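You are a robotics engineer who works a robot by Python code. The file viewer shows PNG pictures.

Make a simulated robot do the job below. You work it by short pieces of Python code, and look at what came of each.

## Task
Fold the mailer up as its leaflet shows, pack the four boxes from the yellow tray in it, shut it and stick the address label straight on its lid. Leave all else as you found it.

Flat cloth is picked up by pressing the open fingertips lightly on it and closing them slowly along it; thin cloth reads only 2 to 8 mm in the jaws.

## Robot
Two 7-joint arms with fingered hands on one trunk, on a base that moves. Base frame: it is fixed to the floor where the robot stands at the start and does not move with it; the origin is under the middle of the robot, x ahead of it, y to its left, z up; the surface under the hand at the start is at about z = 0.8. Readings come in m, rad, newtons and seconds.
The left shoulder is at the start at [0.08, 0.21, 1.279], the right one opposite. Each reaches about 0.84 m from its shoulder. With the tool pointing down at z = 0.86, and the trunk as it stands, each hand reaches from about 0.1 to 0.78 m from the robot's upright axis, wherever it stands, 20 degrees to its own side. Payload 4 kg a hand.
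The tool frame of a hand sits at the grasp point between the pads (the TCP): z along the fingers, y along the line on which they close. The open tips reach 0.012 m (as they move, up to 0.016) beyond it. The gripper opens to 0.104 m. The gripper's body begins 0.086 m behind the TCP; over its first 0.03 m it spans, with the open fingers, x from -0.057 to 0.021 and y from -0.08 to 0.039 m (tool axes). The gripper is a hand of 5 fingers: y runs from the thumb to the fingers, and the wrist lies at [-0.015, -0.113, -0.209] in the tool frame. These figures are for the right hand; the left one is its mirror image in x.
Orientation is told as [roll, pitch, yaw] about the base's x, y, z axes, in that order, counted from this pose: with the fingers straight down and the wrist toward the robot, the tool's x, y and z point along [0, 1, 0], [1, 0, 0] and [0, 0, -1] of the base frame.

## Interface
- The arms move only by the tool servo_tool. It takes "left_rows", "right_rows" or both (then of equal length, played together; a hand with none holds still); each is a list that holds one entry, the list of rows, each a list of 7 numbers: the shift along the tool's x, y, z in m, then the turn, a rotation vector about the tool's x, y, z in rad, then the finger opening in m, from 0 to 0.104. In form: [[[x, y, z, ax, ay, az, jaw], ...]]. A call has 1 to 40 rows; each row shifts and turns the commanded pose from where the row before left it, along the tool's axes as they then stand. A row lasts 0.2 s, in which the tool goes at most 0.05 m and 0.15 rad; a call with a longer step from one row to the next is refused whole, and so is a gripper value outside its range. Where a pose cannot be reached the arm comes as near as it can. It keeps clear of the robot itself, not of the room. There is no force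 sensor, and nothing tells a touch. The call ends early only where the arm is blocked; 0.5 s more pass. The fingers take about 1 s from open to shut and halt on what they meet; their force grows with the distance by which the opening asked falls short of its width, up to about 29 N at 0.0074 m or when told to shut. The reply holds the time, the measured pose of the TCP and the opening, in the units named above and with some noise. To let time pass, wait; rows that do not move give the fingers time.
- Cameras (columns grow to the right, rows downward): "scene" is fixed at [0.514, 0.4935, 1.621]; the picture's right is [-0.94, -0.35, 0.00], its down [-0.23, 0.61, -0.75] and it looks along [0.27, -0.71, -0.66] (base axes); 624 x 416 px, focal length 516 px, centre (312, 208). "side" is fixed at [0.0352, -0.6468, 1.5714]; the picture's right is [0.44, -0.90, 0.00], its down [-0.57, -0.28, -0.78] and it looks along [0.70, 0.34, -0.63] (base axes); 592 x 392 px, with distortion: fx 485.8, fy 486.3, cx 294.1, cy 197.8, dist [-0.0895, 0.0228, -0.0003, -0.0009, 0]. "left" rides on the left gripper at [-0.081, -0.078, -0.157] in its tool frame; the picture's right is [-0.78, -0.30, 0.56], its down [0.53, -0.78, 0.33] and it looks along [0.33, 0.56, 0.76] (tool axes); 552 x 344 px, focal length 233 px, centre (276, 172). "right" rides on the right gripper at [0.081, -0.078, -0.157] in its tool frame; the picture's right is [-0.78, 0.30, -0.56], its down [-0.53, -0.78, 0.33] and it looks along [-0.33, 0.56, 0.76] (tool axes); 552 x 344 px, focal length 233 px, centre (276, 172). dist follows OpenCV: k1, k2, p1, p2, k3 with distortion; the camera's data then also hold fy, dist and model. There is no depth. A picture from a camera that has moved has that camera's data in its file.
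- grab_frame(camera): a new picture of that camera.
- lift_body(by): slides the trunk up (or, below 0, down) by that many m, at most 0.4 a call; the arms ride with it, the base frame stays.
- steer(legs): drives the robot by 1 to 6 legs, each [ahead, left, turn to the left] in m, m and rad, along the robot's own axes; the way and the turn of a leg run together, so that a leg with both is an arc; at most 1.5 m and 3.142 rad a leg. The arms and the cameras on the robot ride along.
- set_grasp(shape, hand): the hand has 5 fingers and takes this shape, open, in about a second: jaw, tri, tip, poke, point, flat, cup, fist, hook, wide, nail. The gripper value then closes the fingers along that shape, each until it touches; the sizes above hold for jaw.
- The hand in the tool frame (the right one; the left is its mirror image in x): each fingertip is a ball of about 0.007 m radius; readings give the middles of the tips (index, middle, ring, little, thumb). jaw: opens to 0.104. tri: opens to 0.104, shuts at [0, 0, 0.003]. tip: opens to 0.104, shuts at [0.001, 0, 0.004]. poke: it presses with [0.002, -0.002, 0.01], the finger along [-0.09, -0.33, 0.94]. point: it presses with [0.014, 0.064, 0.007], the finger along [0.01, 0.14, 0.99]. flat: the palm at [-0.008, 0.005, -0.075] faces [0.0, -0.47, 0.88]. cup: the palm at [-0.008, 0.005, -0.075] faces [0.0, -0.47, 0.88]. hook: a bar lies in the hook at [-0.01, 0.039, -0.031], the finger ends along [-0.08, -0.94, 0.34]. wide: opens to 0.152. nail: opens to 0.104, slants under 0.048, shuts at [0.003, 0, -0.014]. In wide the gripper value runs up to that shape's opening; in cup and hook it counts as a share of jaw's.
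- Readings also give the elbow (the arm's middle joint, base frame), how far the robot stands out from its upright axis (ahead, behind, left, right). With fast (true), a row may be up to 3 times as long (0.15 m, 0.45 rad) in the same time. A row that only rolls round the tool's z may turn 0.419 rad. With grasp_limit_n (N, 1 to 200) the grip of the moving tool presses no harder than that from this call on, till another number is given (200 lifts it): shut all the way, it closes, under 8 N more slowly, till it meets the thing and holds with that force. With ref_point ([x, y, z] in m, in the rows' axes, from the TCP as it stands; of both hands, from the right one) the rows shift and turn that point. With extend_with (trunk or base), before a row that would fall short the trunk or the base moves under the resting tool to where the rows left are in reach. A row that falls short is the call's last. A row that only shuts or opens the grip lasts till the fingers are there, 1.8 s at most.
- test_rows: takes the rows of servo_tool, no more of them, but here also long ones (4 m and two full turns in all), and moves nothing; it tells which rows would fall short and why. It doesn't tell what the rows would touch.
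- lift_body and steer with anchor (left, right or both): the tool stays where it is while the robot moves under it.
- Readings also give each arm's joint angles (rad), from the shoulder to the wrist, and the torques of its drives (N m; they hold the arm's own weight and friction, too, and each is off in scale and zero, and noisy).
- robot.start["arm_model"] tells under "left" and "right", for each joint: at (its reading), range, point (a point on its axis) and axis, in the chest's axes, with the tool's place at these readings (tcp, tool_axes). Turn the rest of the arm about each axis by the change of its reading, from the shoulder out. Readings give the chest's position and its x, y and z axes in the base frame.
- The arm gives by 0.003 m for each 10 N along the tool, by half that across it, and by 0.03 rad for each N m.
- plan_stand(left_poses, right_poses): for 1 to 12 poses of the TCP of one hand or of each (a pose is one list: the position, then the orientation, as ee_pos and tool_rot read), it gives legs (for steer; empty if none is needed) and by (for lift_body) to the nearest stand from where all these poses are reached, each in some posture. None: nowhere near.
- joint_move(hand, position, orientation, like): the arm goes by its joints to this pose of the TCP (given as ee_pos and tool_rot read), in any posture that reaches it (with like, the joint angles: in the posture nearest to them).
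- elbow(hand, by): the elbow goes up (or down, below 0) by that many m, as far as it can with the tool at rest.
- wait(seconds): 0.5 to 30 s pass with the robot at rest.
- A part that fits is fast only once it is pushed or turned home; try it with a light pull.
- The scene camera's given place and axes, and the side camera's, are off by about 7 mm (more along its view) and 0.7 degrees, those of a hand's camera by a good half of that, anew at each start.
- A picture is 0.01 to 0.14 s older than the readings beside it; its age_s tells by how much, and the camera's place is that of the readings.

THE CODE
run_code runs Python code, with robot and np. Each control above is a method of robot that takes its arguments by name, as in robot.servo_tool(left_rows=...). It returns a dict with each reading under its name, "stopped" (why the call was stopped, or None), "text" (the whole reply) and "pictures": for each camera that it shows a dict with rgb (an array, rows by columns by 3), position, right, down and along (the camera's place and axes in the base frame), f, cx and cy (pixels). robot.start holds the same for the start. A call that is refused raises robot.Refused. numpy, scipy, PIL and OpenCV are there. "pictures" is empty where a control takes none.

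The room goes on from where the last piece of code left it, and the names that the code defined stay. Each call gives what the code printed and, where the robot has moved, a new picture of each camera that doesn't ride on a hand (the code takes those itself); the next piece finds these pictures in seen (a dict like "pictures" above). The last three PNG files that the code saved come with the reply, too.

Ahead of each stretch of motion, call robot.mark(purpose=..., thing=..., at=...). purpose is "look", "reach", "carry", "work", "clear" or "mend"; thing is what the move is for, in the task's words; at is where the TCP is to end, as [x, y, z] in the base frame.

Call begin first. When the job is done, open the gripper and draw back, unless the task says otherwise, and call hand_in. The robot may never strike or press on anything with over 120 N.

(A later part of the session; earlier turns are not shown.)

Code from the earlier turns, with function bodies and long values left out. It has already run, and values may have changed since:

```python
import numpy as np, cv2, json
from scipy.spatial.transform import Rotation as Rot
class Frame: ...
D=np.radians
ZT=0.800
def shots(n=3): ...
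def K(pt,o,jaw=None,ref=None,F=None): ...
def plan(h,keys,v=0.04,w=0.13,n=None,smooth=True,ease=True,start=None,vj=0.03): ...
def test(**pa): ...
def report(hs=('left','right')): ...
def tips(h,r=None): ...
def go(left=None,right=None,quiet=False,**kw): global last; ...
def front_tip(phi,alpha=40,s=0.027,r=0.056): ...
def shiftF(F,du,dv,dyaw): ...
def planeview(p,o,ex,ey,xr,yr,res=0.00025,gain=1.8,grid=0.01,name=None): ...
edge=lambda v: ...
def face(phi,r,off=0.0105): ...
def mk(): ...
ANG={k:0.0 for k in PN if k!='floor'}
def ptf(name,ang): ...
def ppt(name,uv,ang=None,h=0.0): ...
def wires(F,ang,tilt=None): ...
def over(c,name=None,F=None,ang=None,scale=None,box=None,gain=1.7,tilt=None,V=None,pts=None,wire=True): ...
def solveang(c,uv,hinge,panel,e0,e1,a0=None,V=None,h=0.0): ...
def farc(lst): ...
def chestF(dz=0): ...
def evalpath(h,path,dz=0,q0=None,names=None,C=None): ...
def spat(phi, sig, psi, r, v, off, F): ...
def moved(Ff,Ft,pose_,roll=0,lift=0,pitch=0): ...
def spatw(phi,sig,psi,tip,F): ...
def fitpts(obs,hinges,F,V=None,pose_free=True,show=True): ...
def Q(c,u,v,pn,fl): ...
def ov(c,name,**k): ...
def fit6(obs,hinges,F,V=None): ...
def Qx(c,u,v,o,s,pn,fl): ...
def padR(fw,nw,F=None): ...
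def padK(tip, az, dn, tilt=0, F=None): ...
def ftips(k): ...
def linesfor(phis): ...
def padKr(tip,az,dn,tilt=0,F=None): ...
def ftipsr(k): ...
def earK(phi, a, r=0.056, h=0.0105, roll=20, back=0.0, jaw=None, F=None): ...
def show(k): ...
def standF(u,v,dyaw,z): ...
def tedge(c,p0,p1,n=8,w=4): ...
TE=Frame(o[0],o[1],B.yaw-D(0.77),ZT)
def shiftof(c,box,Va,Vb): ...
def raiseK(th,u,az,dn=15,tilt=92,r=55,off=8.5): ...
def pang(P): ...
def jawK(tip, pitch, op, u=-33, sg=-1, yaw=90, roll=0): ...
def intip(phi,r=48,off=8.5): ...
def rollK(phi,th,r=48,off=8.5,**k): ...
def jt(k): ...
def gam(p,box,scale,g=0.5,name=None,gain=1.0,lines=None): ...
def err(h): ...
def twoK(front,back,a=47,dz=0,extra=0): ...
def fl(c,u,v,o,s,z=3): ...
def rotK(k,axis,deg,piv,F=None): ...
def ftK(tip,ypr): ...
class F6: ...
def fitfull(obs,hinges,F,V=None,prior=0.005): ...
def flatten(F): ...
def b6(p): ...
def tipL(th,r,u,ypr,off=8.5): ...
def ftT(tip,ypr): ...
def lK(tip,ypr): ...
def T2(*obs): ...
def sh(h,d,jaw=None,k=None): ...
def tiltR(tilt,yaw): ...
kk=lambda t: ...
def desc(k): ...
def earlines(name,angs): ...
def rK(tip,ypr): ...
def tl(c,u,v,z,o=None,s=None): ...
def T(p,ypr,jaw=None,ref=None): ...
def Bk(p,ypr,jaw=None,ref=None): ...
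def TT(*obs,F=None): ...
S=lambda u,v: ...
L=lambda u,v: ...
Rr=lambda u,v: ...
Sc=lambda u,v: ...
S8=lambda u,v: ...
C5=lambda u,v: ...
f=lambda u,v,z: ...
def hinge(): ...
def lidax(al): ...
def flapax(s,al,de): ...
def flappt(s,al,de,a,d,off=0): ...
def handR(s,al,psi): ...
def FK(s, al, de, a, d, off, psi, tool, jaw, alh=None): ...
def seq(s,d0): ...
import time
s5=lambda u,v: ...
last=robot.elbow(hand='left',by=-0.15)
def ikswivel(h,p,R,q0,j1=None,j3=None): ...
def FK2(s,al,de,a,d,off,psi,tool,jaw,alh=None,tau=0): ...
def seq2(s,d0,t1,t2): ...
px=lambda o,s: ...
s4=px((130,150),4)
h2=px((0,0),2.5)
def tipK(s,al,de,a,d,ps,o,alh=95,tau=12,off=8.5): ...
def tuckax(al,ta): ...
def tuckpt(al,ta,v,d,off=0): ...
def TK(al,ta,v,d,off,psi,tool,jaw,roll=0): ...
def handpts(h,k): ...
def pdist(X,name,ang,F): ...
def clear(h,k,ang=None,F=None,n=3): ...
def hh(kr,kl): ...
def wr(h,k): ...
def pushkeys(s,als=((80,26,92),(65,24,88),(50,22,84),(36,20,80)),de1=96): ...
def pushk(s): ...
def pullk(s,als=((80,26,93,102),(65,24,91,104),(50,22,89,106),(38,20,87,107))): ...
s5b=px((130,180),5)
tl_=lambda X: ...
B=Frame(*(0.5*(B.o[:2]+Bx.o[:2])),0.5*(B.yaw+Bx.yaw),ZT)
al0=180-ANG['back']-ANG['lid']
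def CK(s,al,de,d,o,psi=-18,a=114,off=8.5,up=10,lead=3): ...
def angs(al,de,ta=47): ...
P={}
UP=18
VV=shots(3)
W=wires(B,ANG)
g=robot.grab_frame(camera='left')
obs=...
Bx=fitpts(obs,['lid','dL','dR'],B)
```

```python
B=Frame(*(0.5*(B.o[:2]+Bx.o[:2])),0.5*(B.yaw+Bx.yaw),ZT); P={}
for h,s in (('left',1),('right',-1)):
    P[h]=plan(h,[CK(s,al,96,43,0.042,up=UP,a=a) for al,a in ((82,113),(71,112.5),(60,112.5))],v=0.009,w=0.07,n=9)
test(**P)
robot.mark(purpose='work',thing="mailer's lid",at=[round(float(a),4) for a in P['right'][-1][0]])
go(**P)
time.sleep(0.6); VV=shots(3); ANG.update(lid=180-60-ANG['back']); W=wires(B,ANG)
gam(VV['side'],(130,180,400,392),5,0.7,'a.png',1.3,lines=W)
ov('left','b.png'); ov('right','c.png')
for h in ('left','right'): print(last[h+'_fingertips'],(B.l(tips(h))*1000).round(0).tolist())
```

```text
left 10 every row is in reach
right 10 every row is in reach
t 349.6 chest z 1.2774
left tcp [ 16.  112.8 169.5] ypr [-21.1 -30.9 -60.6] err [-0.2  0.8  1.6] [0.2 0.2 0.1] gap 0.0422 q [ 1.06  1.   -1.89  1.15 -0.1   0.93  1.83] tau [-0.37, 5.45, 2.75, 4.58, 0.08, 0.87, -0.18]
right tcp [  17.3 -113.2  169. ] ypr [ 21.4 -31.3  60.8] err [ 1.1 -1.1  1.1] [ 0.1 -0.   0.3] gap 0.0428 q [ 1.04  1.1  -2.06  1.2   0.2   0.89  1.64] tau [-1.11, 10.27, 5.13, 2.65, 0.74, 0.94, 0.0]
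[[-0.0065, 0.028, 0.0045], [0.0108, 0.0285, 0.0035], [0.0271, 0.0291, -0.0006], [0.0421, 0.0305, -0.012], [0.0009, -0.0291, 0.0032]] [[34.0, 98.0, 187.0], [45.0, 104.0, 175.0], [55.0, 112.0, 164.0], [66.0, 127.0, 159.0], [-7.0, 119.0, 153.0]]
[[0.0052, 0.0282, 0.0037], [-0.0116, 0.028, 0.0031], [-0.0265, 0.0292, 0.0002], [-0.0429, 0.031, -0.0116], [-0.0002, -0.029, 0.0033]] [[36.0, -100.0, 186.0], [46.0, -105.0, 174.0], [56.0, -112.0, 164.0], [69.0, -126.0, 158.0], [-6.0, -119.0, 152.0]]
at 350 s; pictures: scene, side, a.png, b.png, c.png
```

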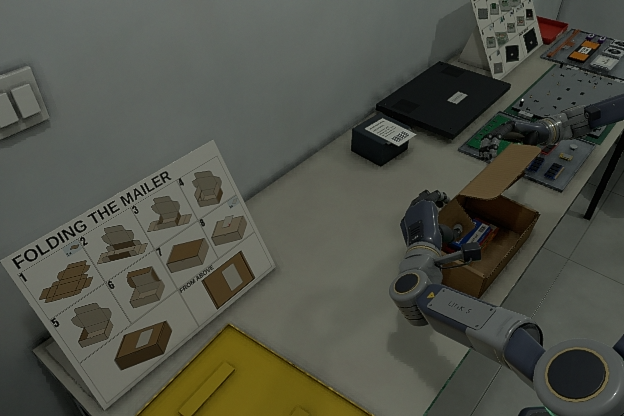

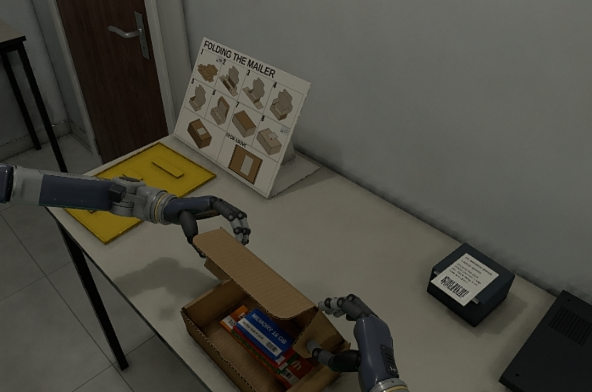

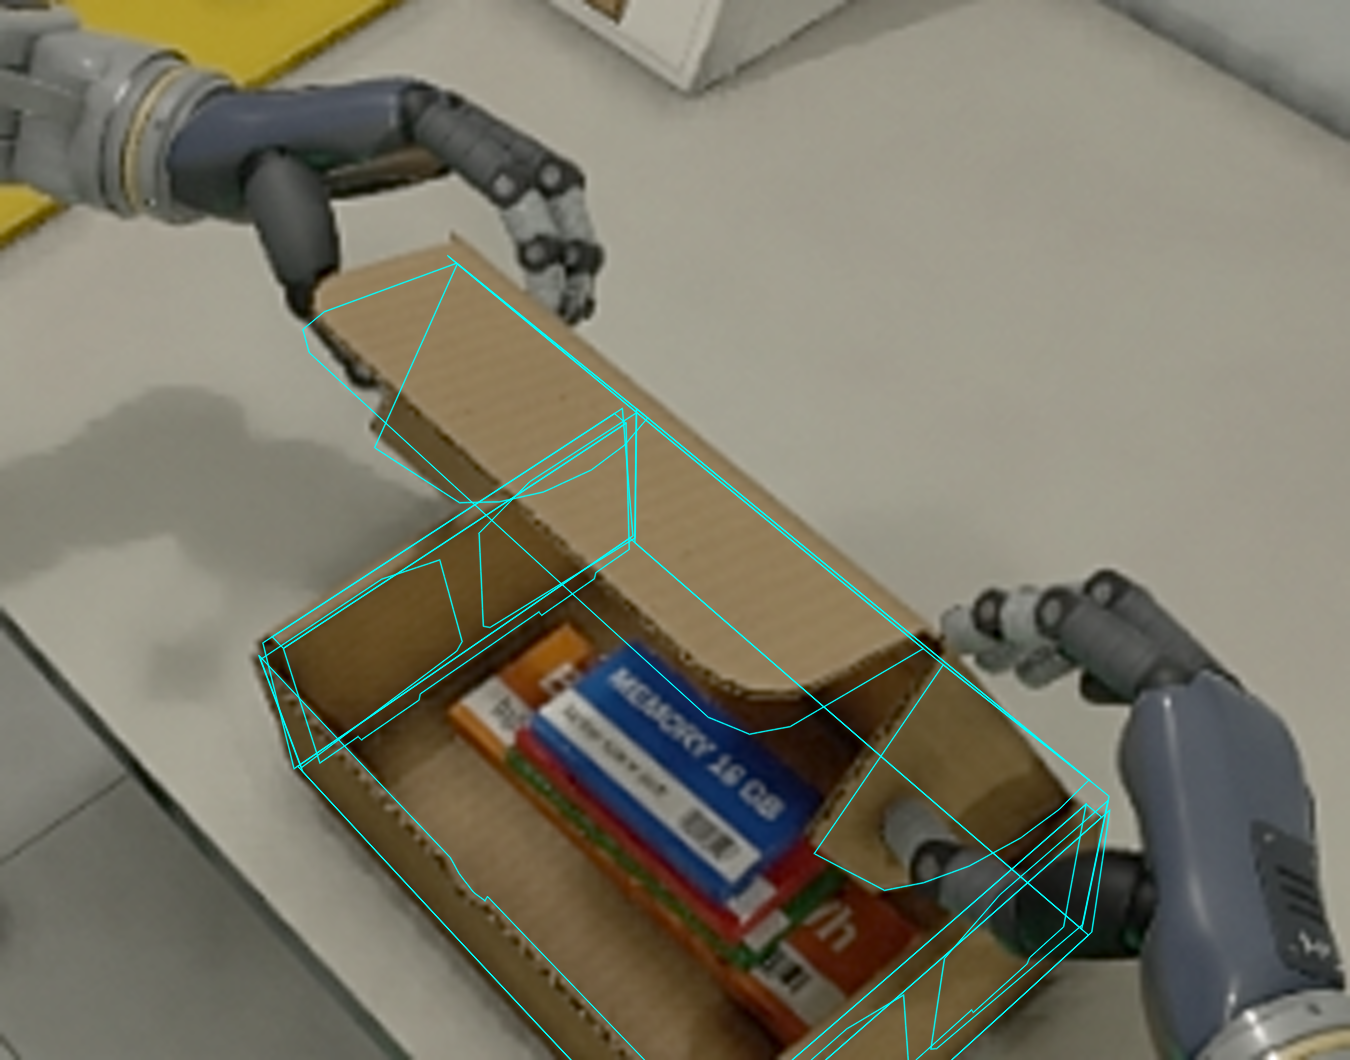

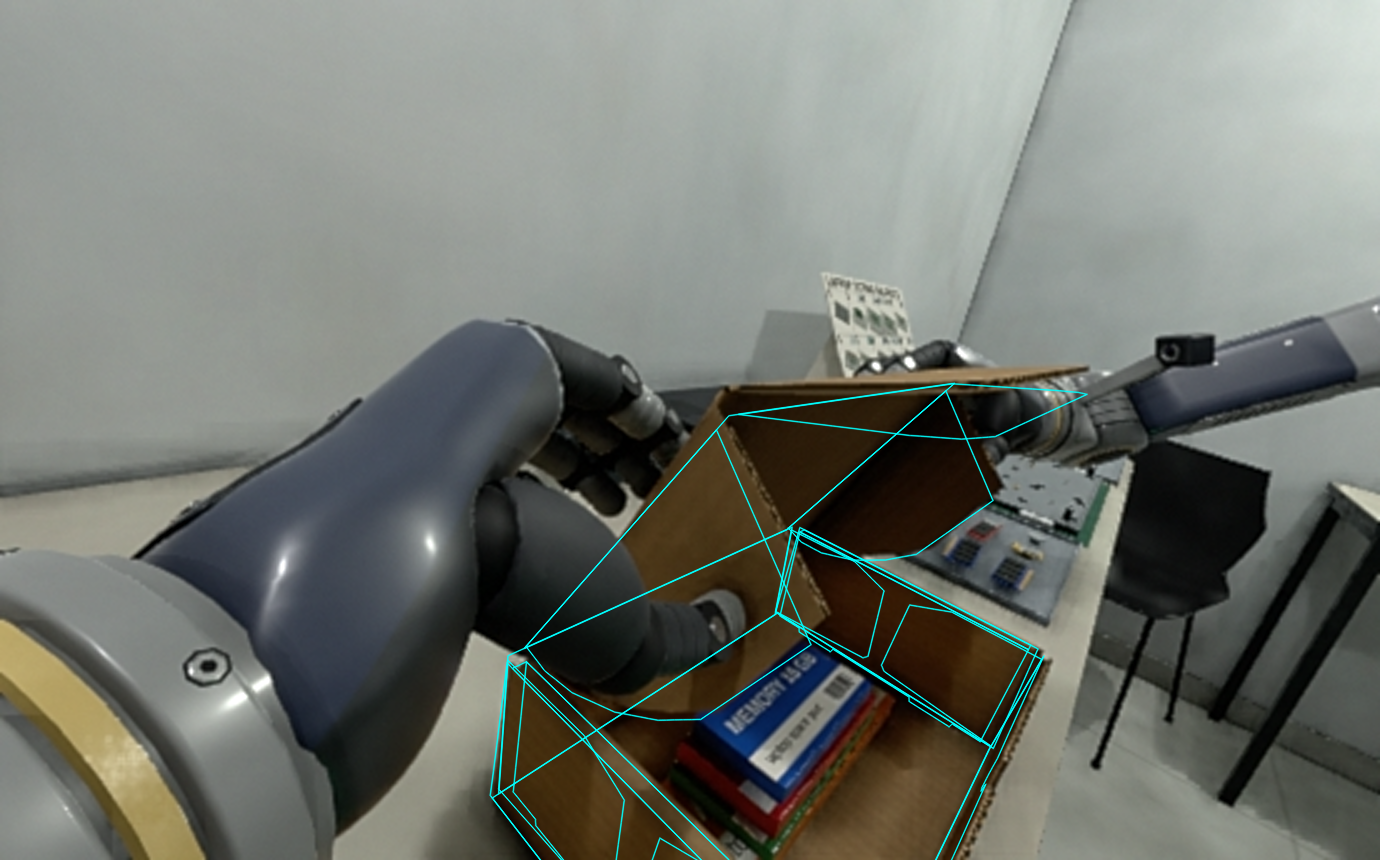

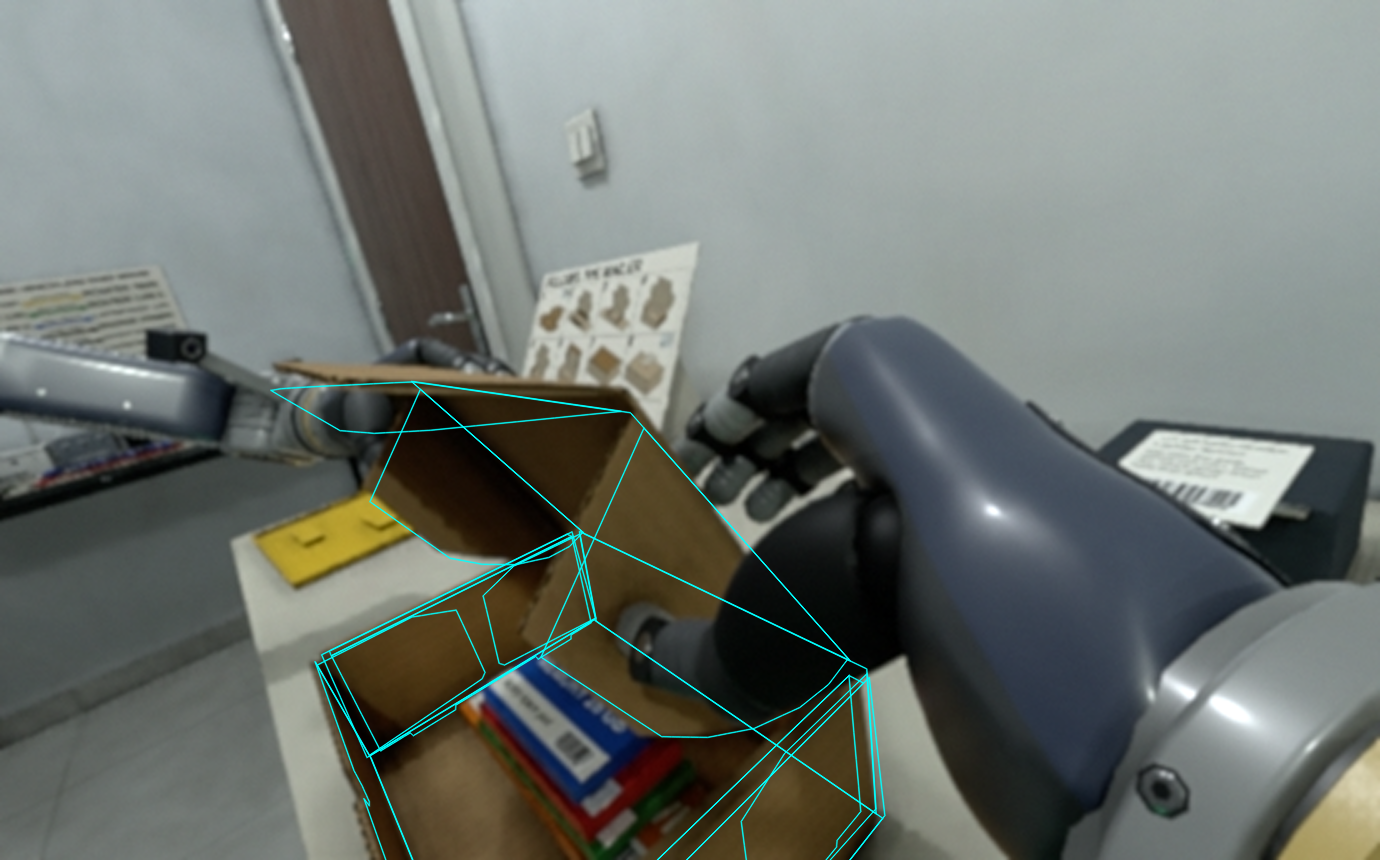

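```python
obs=[('side',s5b(453,235),'lid',(315.6,114.2)),('side',s5b(938,632),'lid',(315.6,-114.2)),('side',s5b(372,426),'dL',(287,180)),('side',s5b(808,833),'dR',(287,-180)),
('left',h2(724,389),'lid',(315.6,114.2)),('left',h2(829,615),'dL',(287,180)),('left',h2(999,481),'dR',(287,-180)),('right',h2(627,390),'lid',(315.6,-114.2)),('right',h2(524,633),'dR',(287,-180)),('right',h2(364,478),'dL',(287,180)),('side',s5b(256,657),'front',(-156.5,122.4)),('left',h2(1048,660),'front',(-156.5,-122.4)),('right',h2(313,663),'front',(-156.5,122.4))]
Bx=fitpts(obs,['back','lid','dL','dR'],B); print(180-ANG['back']-ANG['lid'],hinge())
W=wires(Bx,ANG)
gam(VV['left'],(180,140,440,344),5,0.55,'a.png',1.6,lines=W)
gam(VV['right'],(110,140,380,344),5,0.55,'b.png',1.6,lines=W)
gam(VV['scene'],(395,130,560,310),7,0.6,'c.png',1.7,lines=W)
```

```text
shift [-1.9  0.9] -0.27 {'back': 91.0, 'lid': 24.1, 'dL': 98.0, 'dR': 92.7} res [0.3 1.1 1.  1.4 0.9 0.9 2.  1.1 0.8 3.  0.6 0.4 0.6]
64.9 [79.99106952  0.         76.48857714]
at 350 s; pictures: a.png, b.png, c.png
```

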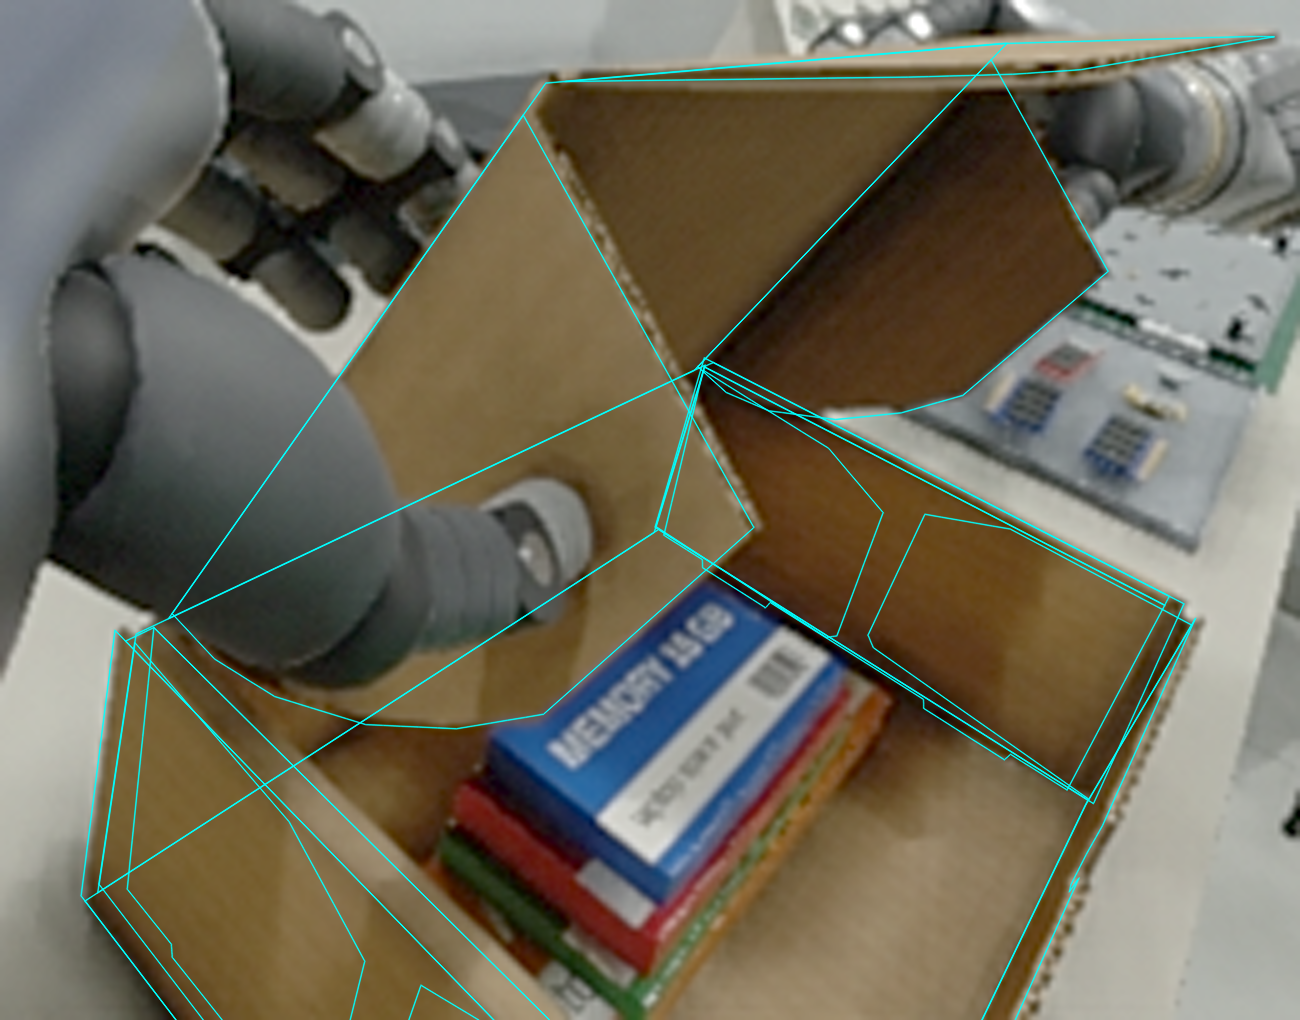

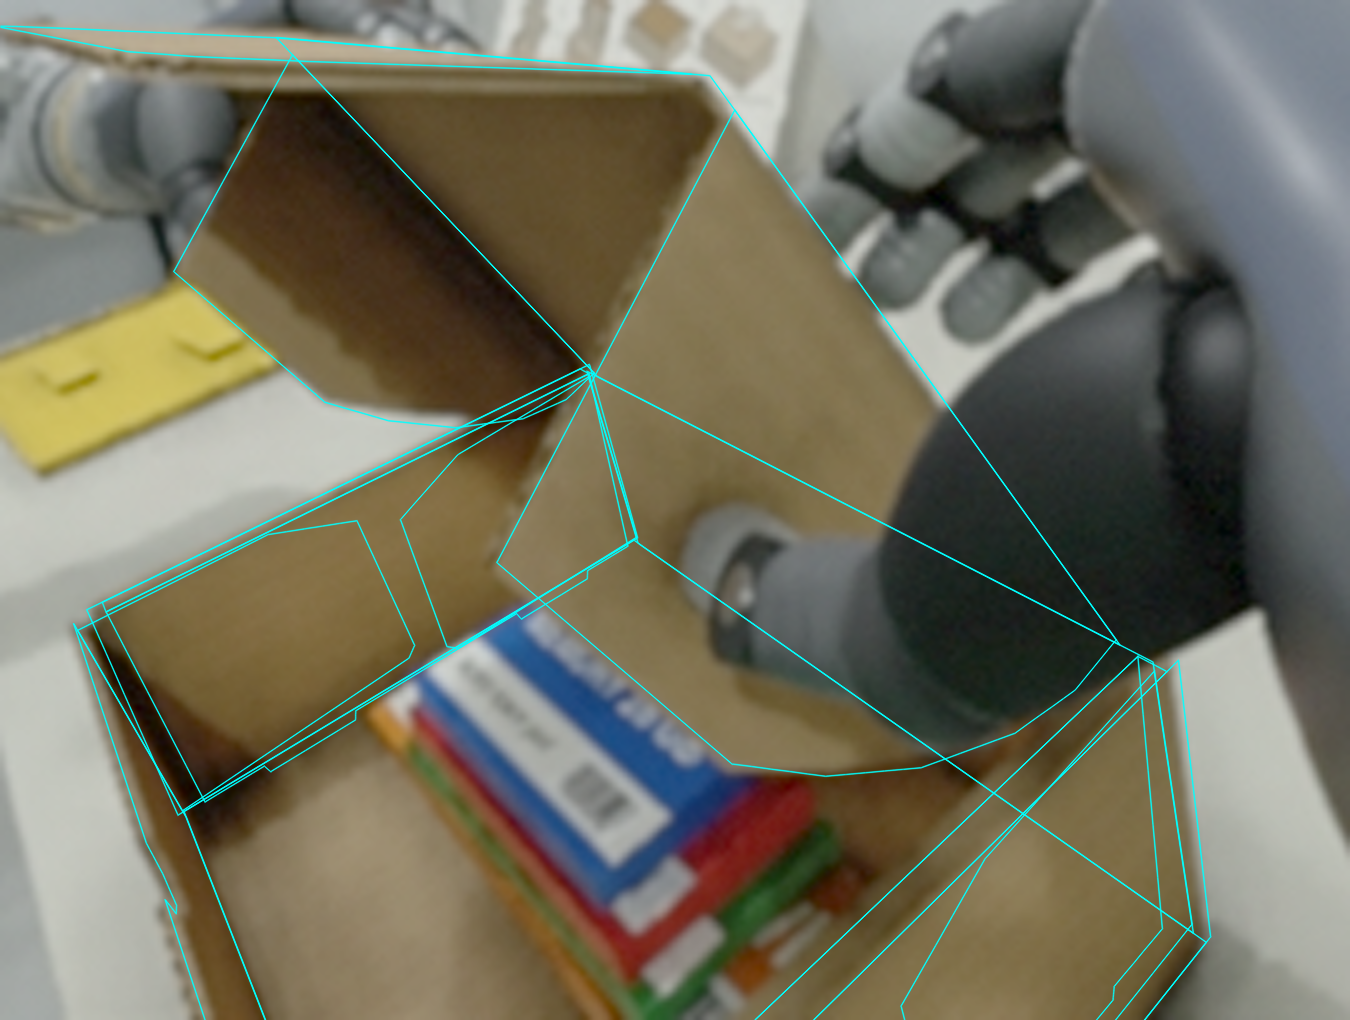

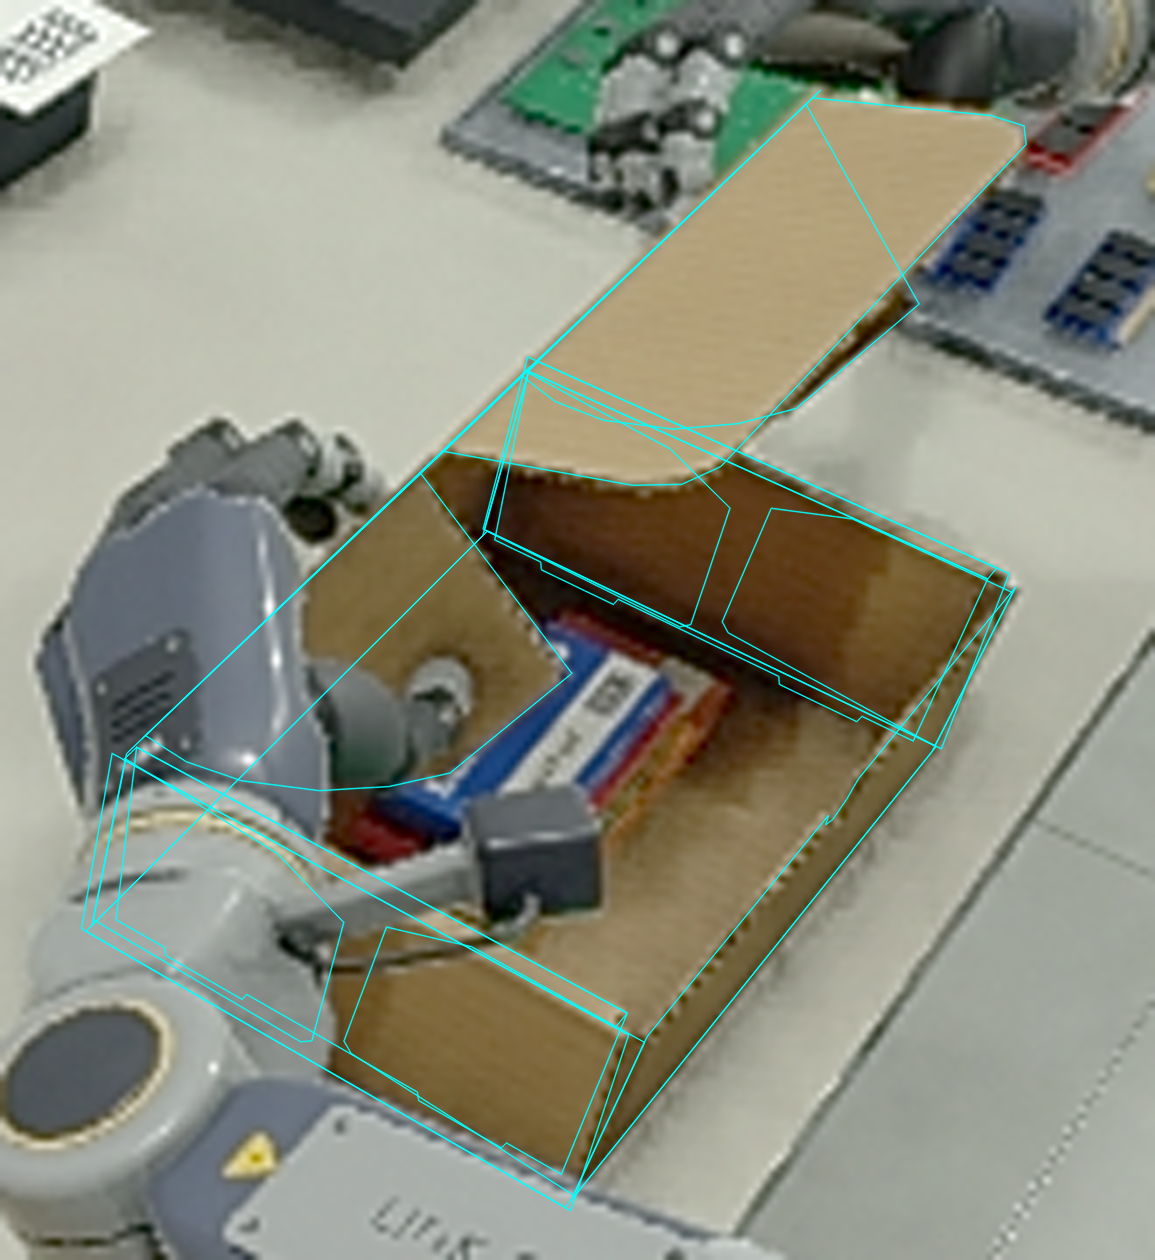

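```python
B=Frame(*(0.5*(B.o[:2]+Bx.o[:2])),0.5*(B.yaw+Bx.yaw),ZT); ANG.update(back=90.5,lid=24.6); P={}
for h,s in (('left',1),('right',-1)):
    P[h]=plan(h,[CK(s,al,95,d,0.042,up=UP,a=a,lead=l) for al,a,d,l in ((55,107,45.5,6),(44,108,44.5,5),(33,110,44,4))],v=0.009,w=0.07,n=8)
    print(clear(h,P[h][-1],angs(33,95),n=4),desc(P[h][-1]))
test(**P)
robot.mark(purpose='work',thing="mailer's lid",at=[round(float(a),4) for a in P['right'][-1][0]])
go(**P)
time.sleep(0.6); VV=shots(3); ANG.update(lid=180-33-ANG['back'],dL=95,dR=95); W=wires(B,ANG)
gam(VV['side'],(130,180,400,392),5,0.7,'a.png',1.3,lines=W)
ov('left','b.png'); ov('right','c.png')
for h in ('left','right'): print(last[h+'_fingertips'],(B.l(tips(h))*1000).round(0).tolist())
```

```text
[(-1, 'lid', 'idx'), (0, 'dL', 'th'), (13, 'spL', 'th'), (14, 'outL', 'th')] ([-23.1, 112.7, 124.0], [-33.8, -56.3, -42.9], 0.042, [[-19.0, 97.0, 150.0], [-36.0, 120.0, 99.0]])
[(-1, 'lid', 'idx'), (0, 'dR', 'th'), (13, 'spR', 'th'), (14, 'outR', 'th')] ([-23.1, -112.7, 124.0], [33.8, -56.3, 42.9], 0.042, [[-0.0, -104.0, 141.0], [-36.0, -120.0, 99.0]])
left 9 every row is in reach
right 9 every row is in reach
t 351.9 chest z 1.2794
left tcp [-24.7 113.4 124.2] ypr [-34.4 -56.  -42.5] err [-1.6  0.6  0.2] [ 0.4  0.1 -0.2] gap 0.044 q [ 1.14  0.75 -1.82  1.   -0.21  1.22  1.26] tau [-0.35, 4.71, 2.26, 5.88, 0.48, 0.74, -0.02]
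right tcp [ -23.2 -112.9  124.9] ypr [ 33.7 -56.6  42.8] err [-0.  -0.1  0.9] [ 0.2 -0.3 -0.1] gap 0.042 q [ 1.14  0.84 -2.03  1.07  0.06  1.16  1.1 ] tau [-1.39, 8.4, 3.32, 4.27, 0.52, 1.02, 0.07]
[[-0.0049, 0.0286, 0.0045], [0.0108, 0.0285, 0.0035], [0.0271, 0.0291, -0.0006], [0.0421, 0.0305, -0.012], [0.0013, -0.0294, 0.0017]] [[-15.0, 99.0, 148.0], [-2.0, 104.0, 142.0], [12.0, 113.0, 138.0], [25.0, 127.0, 139.0], [-37.0, 122.0, 99.0]]
[[0.0052, 0.0282, 0.0037], [-0.0116, 0.028, 0.0031], [-0.0265, 0.0292, 0.0002], [-0.0429, 0.031, -0.0116], [-0.0002, -0.029, 0.0033]] [[-14.0, -99.0, 149.0], [0.0, -105.0, 143.0], [14.0, -112.0, 139.0], [27.0, -127.0, 139.0], [-36.0, -119.0, 99.0]]
at 352 s; pictures: scene, side, a.png, b.png, c.png
```

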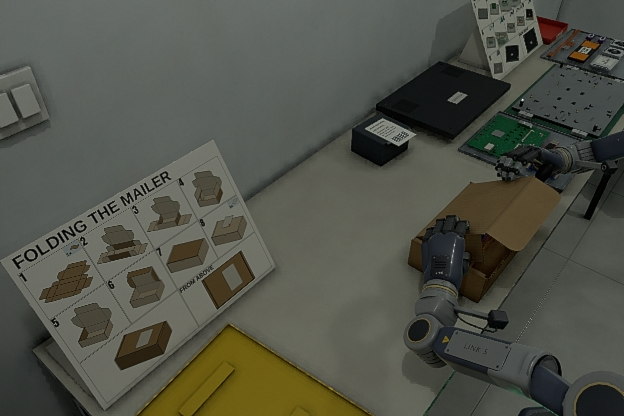

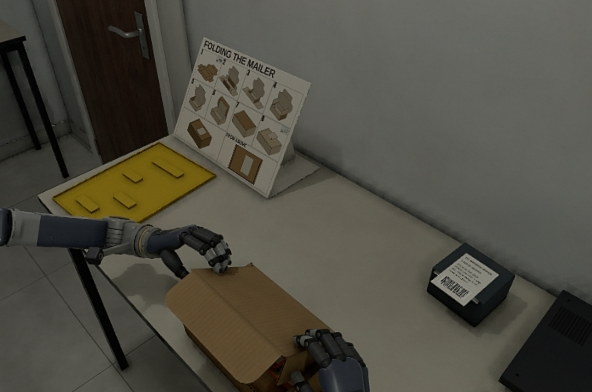

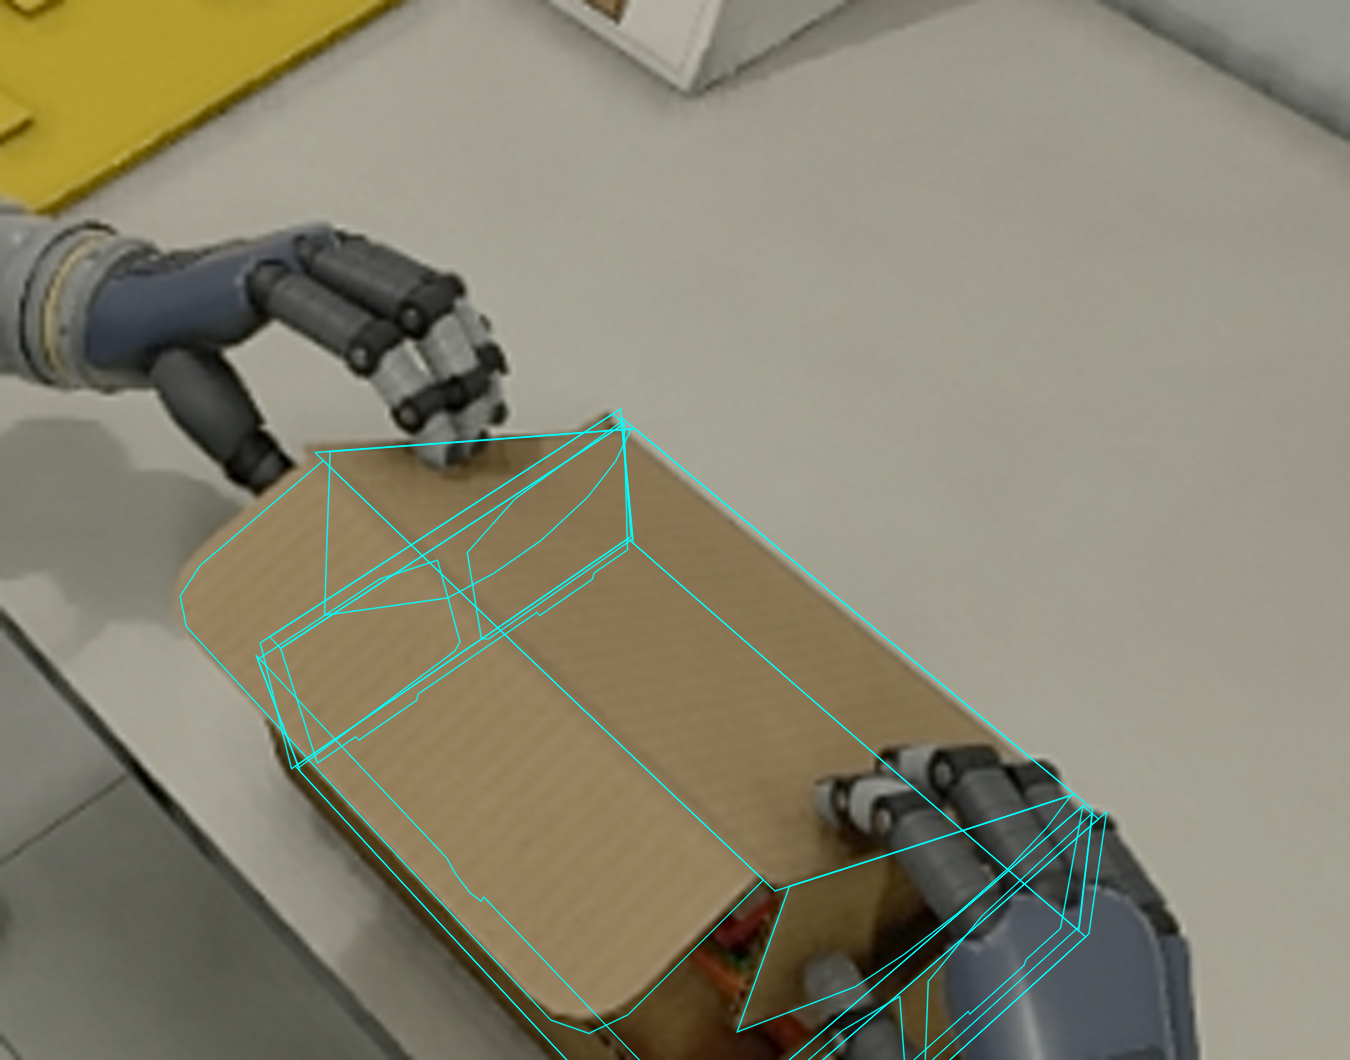

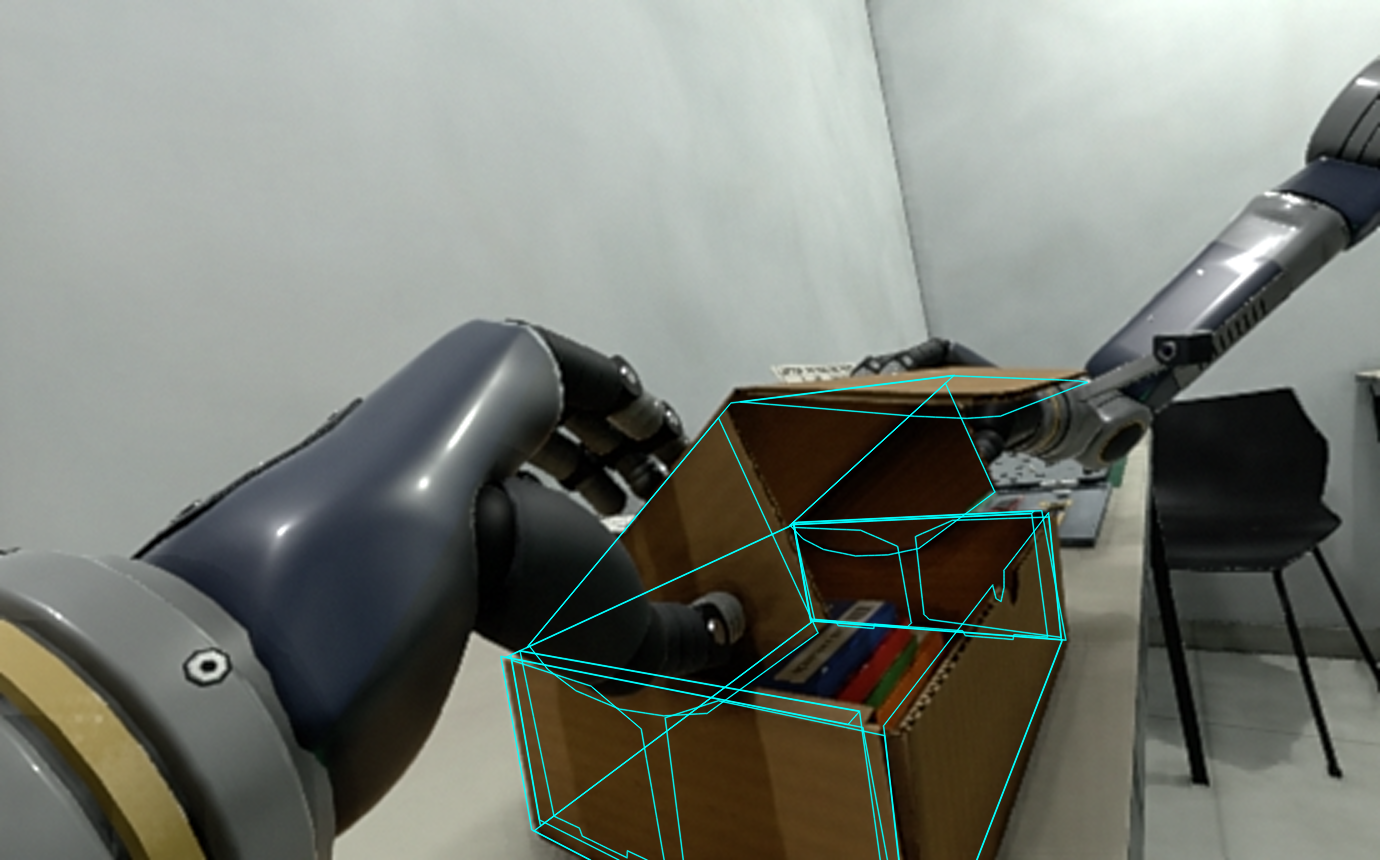

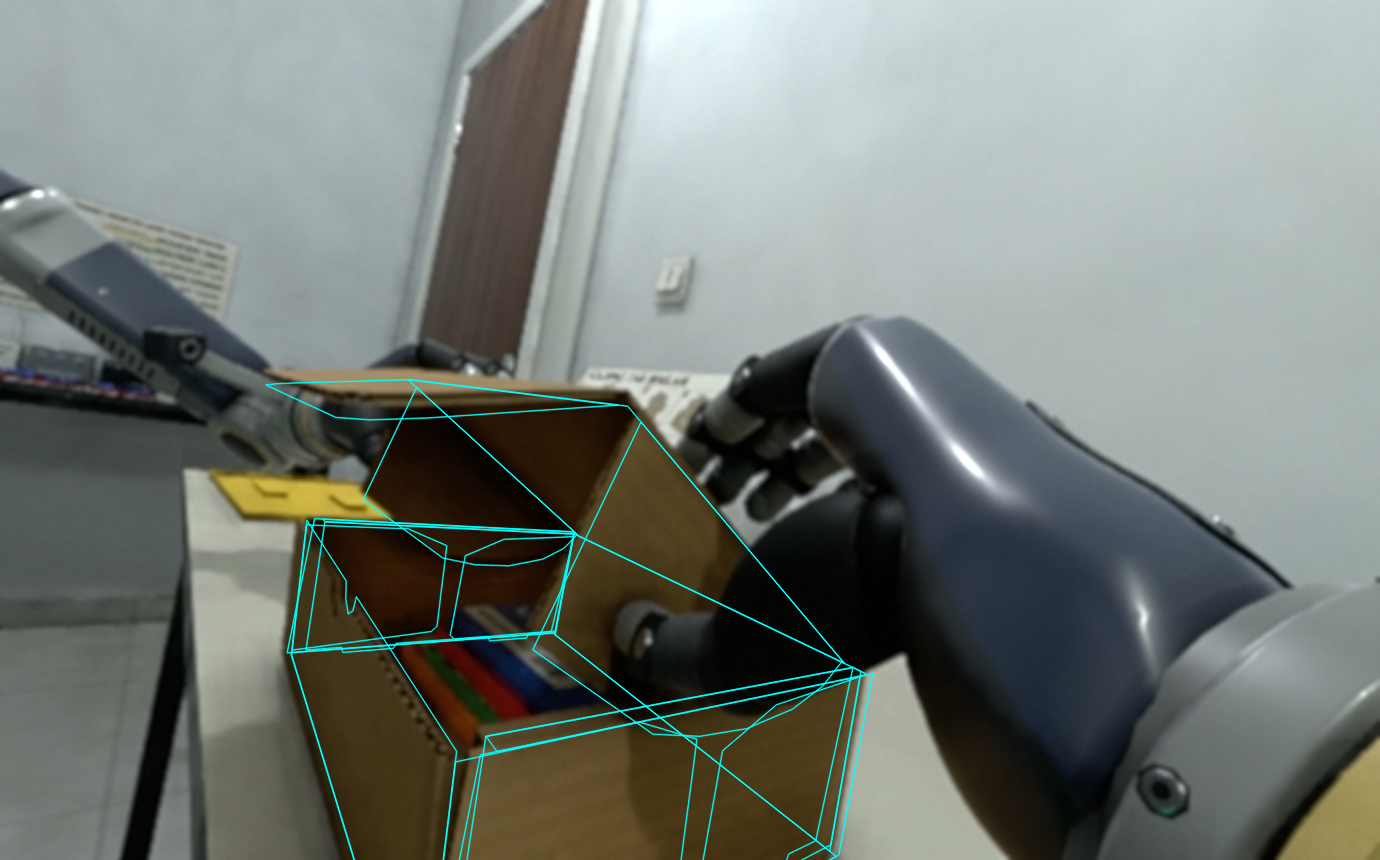

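```python
obs=[('side',s5b(306,446),'lid',(315.6,114.2)),('side',s5b(772,886),'lid',(315.6,-114.2)),('side',s5b(285,768),'outL',(-83,125.7)),('side',s5b(614,413),'outL',(83,201.2)),
('left',h2(735,391),'lid',(315.6,114.2)),('left',h2(829,618),'dL',(287,180)),('left',h2(999,483),'dR',(287,-180)),('left',h2(899,733),'front',(-156.5,122.4)),('left',h2(1056,512),'front',(-156.5,-122.4)),
('right',h2(627,393),'lid',(315.6,-114.2)),('right',h2(522,637),'dR',(287,-180)),('right',h2(361,488),'dL',(287,180)),('right',h2(444,757),'front',(-156.5,-122.4)),('right',h2(297,520),'front',(-156.5,122.4)),('right',h2(864,673),'outR',(83,-201.2)),('side',s5b(176,585),'tuck',(379,105)),('side',s5b(583,1017),'tuck',(379,-105))]
B=fitpts(obs,['back','lid','dL','dR','front','tuck'],B); al1=180-ANG['back']-ANG['lid']; print(al1,hinge(),TE.l(B.o),np.degrees(B.yaw-TE.yaw),B.l(chestF().o))
W=wires(B,ANG)
gam(VV['left'],(180,140,440,344),5,0.55,'a.png',1.6,lines=W)
gam(VV['scene'],(395,150,570,310),7,0.6,'c.png',1.7,lines=W)
report()
```

```text
shift [-2.4  0.4] 0.22 {'back': 91.6, 'lid': 53.9, 'dL': 96.7, 'dR': 95.2, 'front': 84.8, 'tuck': 44.6} res [0.4 0.2 0.9 0.4 0.8 0.2 0.7 1.7 0.6 0.3 1.1 1.6 1.2 0.3 1.7 1.5 1.2]
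34.50000000000001 [79.2058771   0.         76.47075863] [0.11733497 0.00711419 0.        ] -1.094437566418761 [-0.48024254 -0.00984966  0.4794    ]
left tcp [-21.9 113.1 124.2] ypr [-34.6 -56.  -42.5] err [-1.6  0.6  0.2] [ 0.4  0.1 -0.2] gap 0.044 q [ 1.14  0.75 -1.82  1.   -0.21  1.22  1.26] tau [-0.35, 4.71, 2.26, 5.88, 0.48, 0.74, -0.02]
right tcp [ -21.2 -113.2  124.9] ypr [ 33.5 -56.6  42.8] err [-0.  -0.1  0.9] [ 0.2 -0.3 -0.1] gap 0.042 q [ 1.14  0.84 -2.03  1.07  0.06  1.16  1.1 ] tau [-1.39, 8.4, 3.32, 4.27, 0.52, 1.02, 0.07]
at 352 s; pictures: a.png, c.png
```

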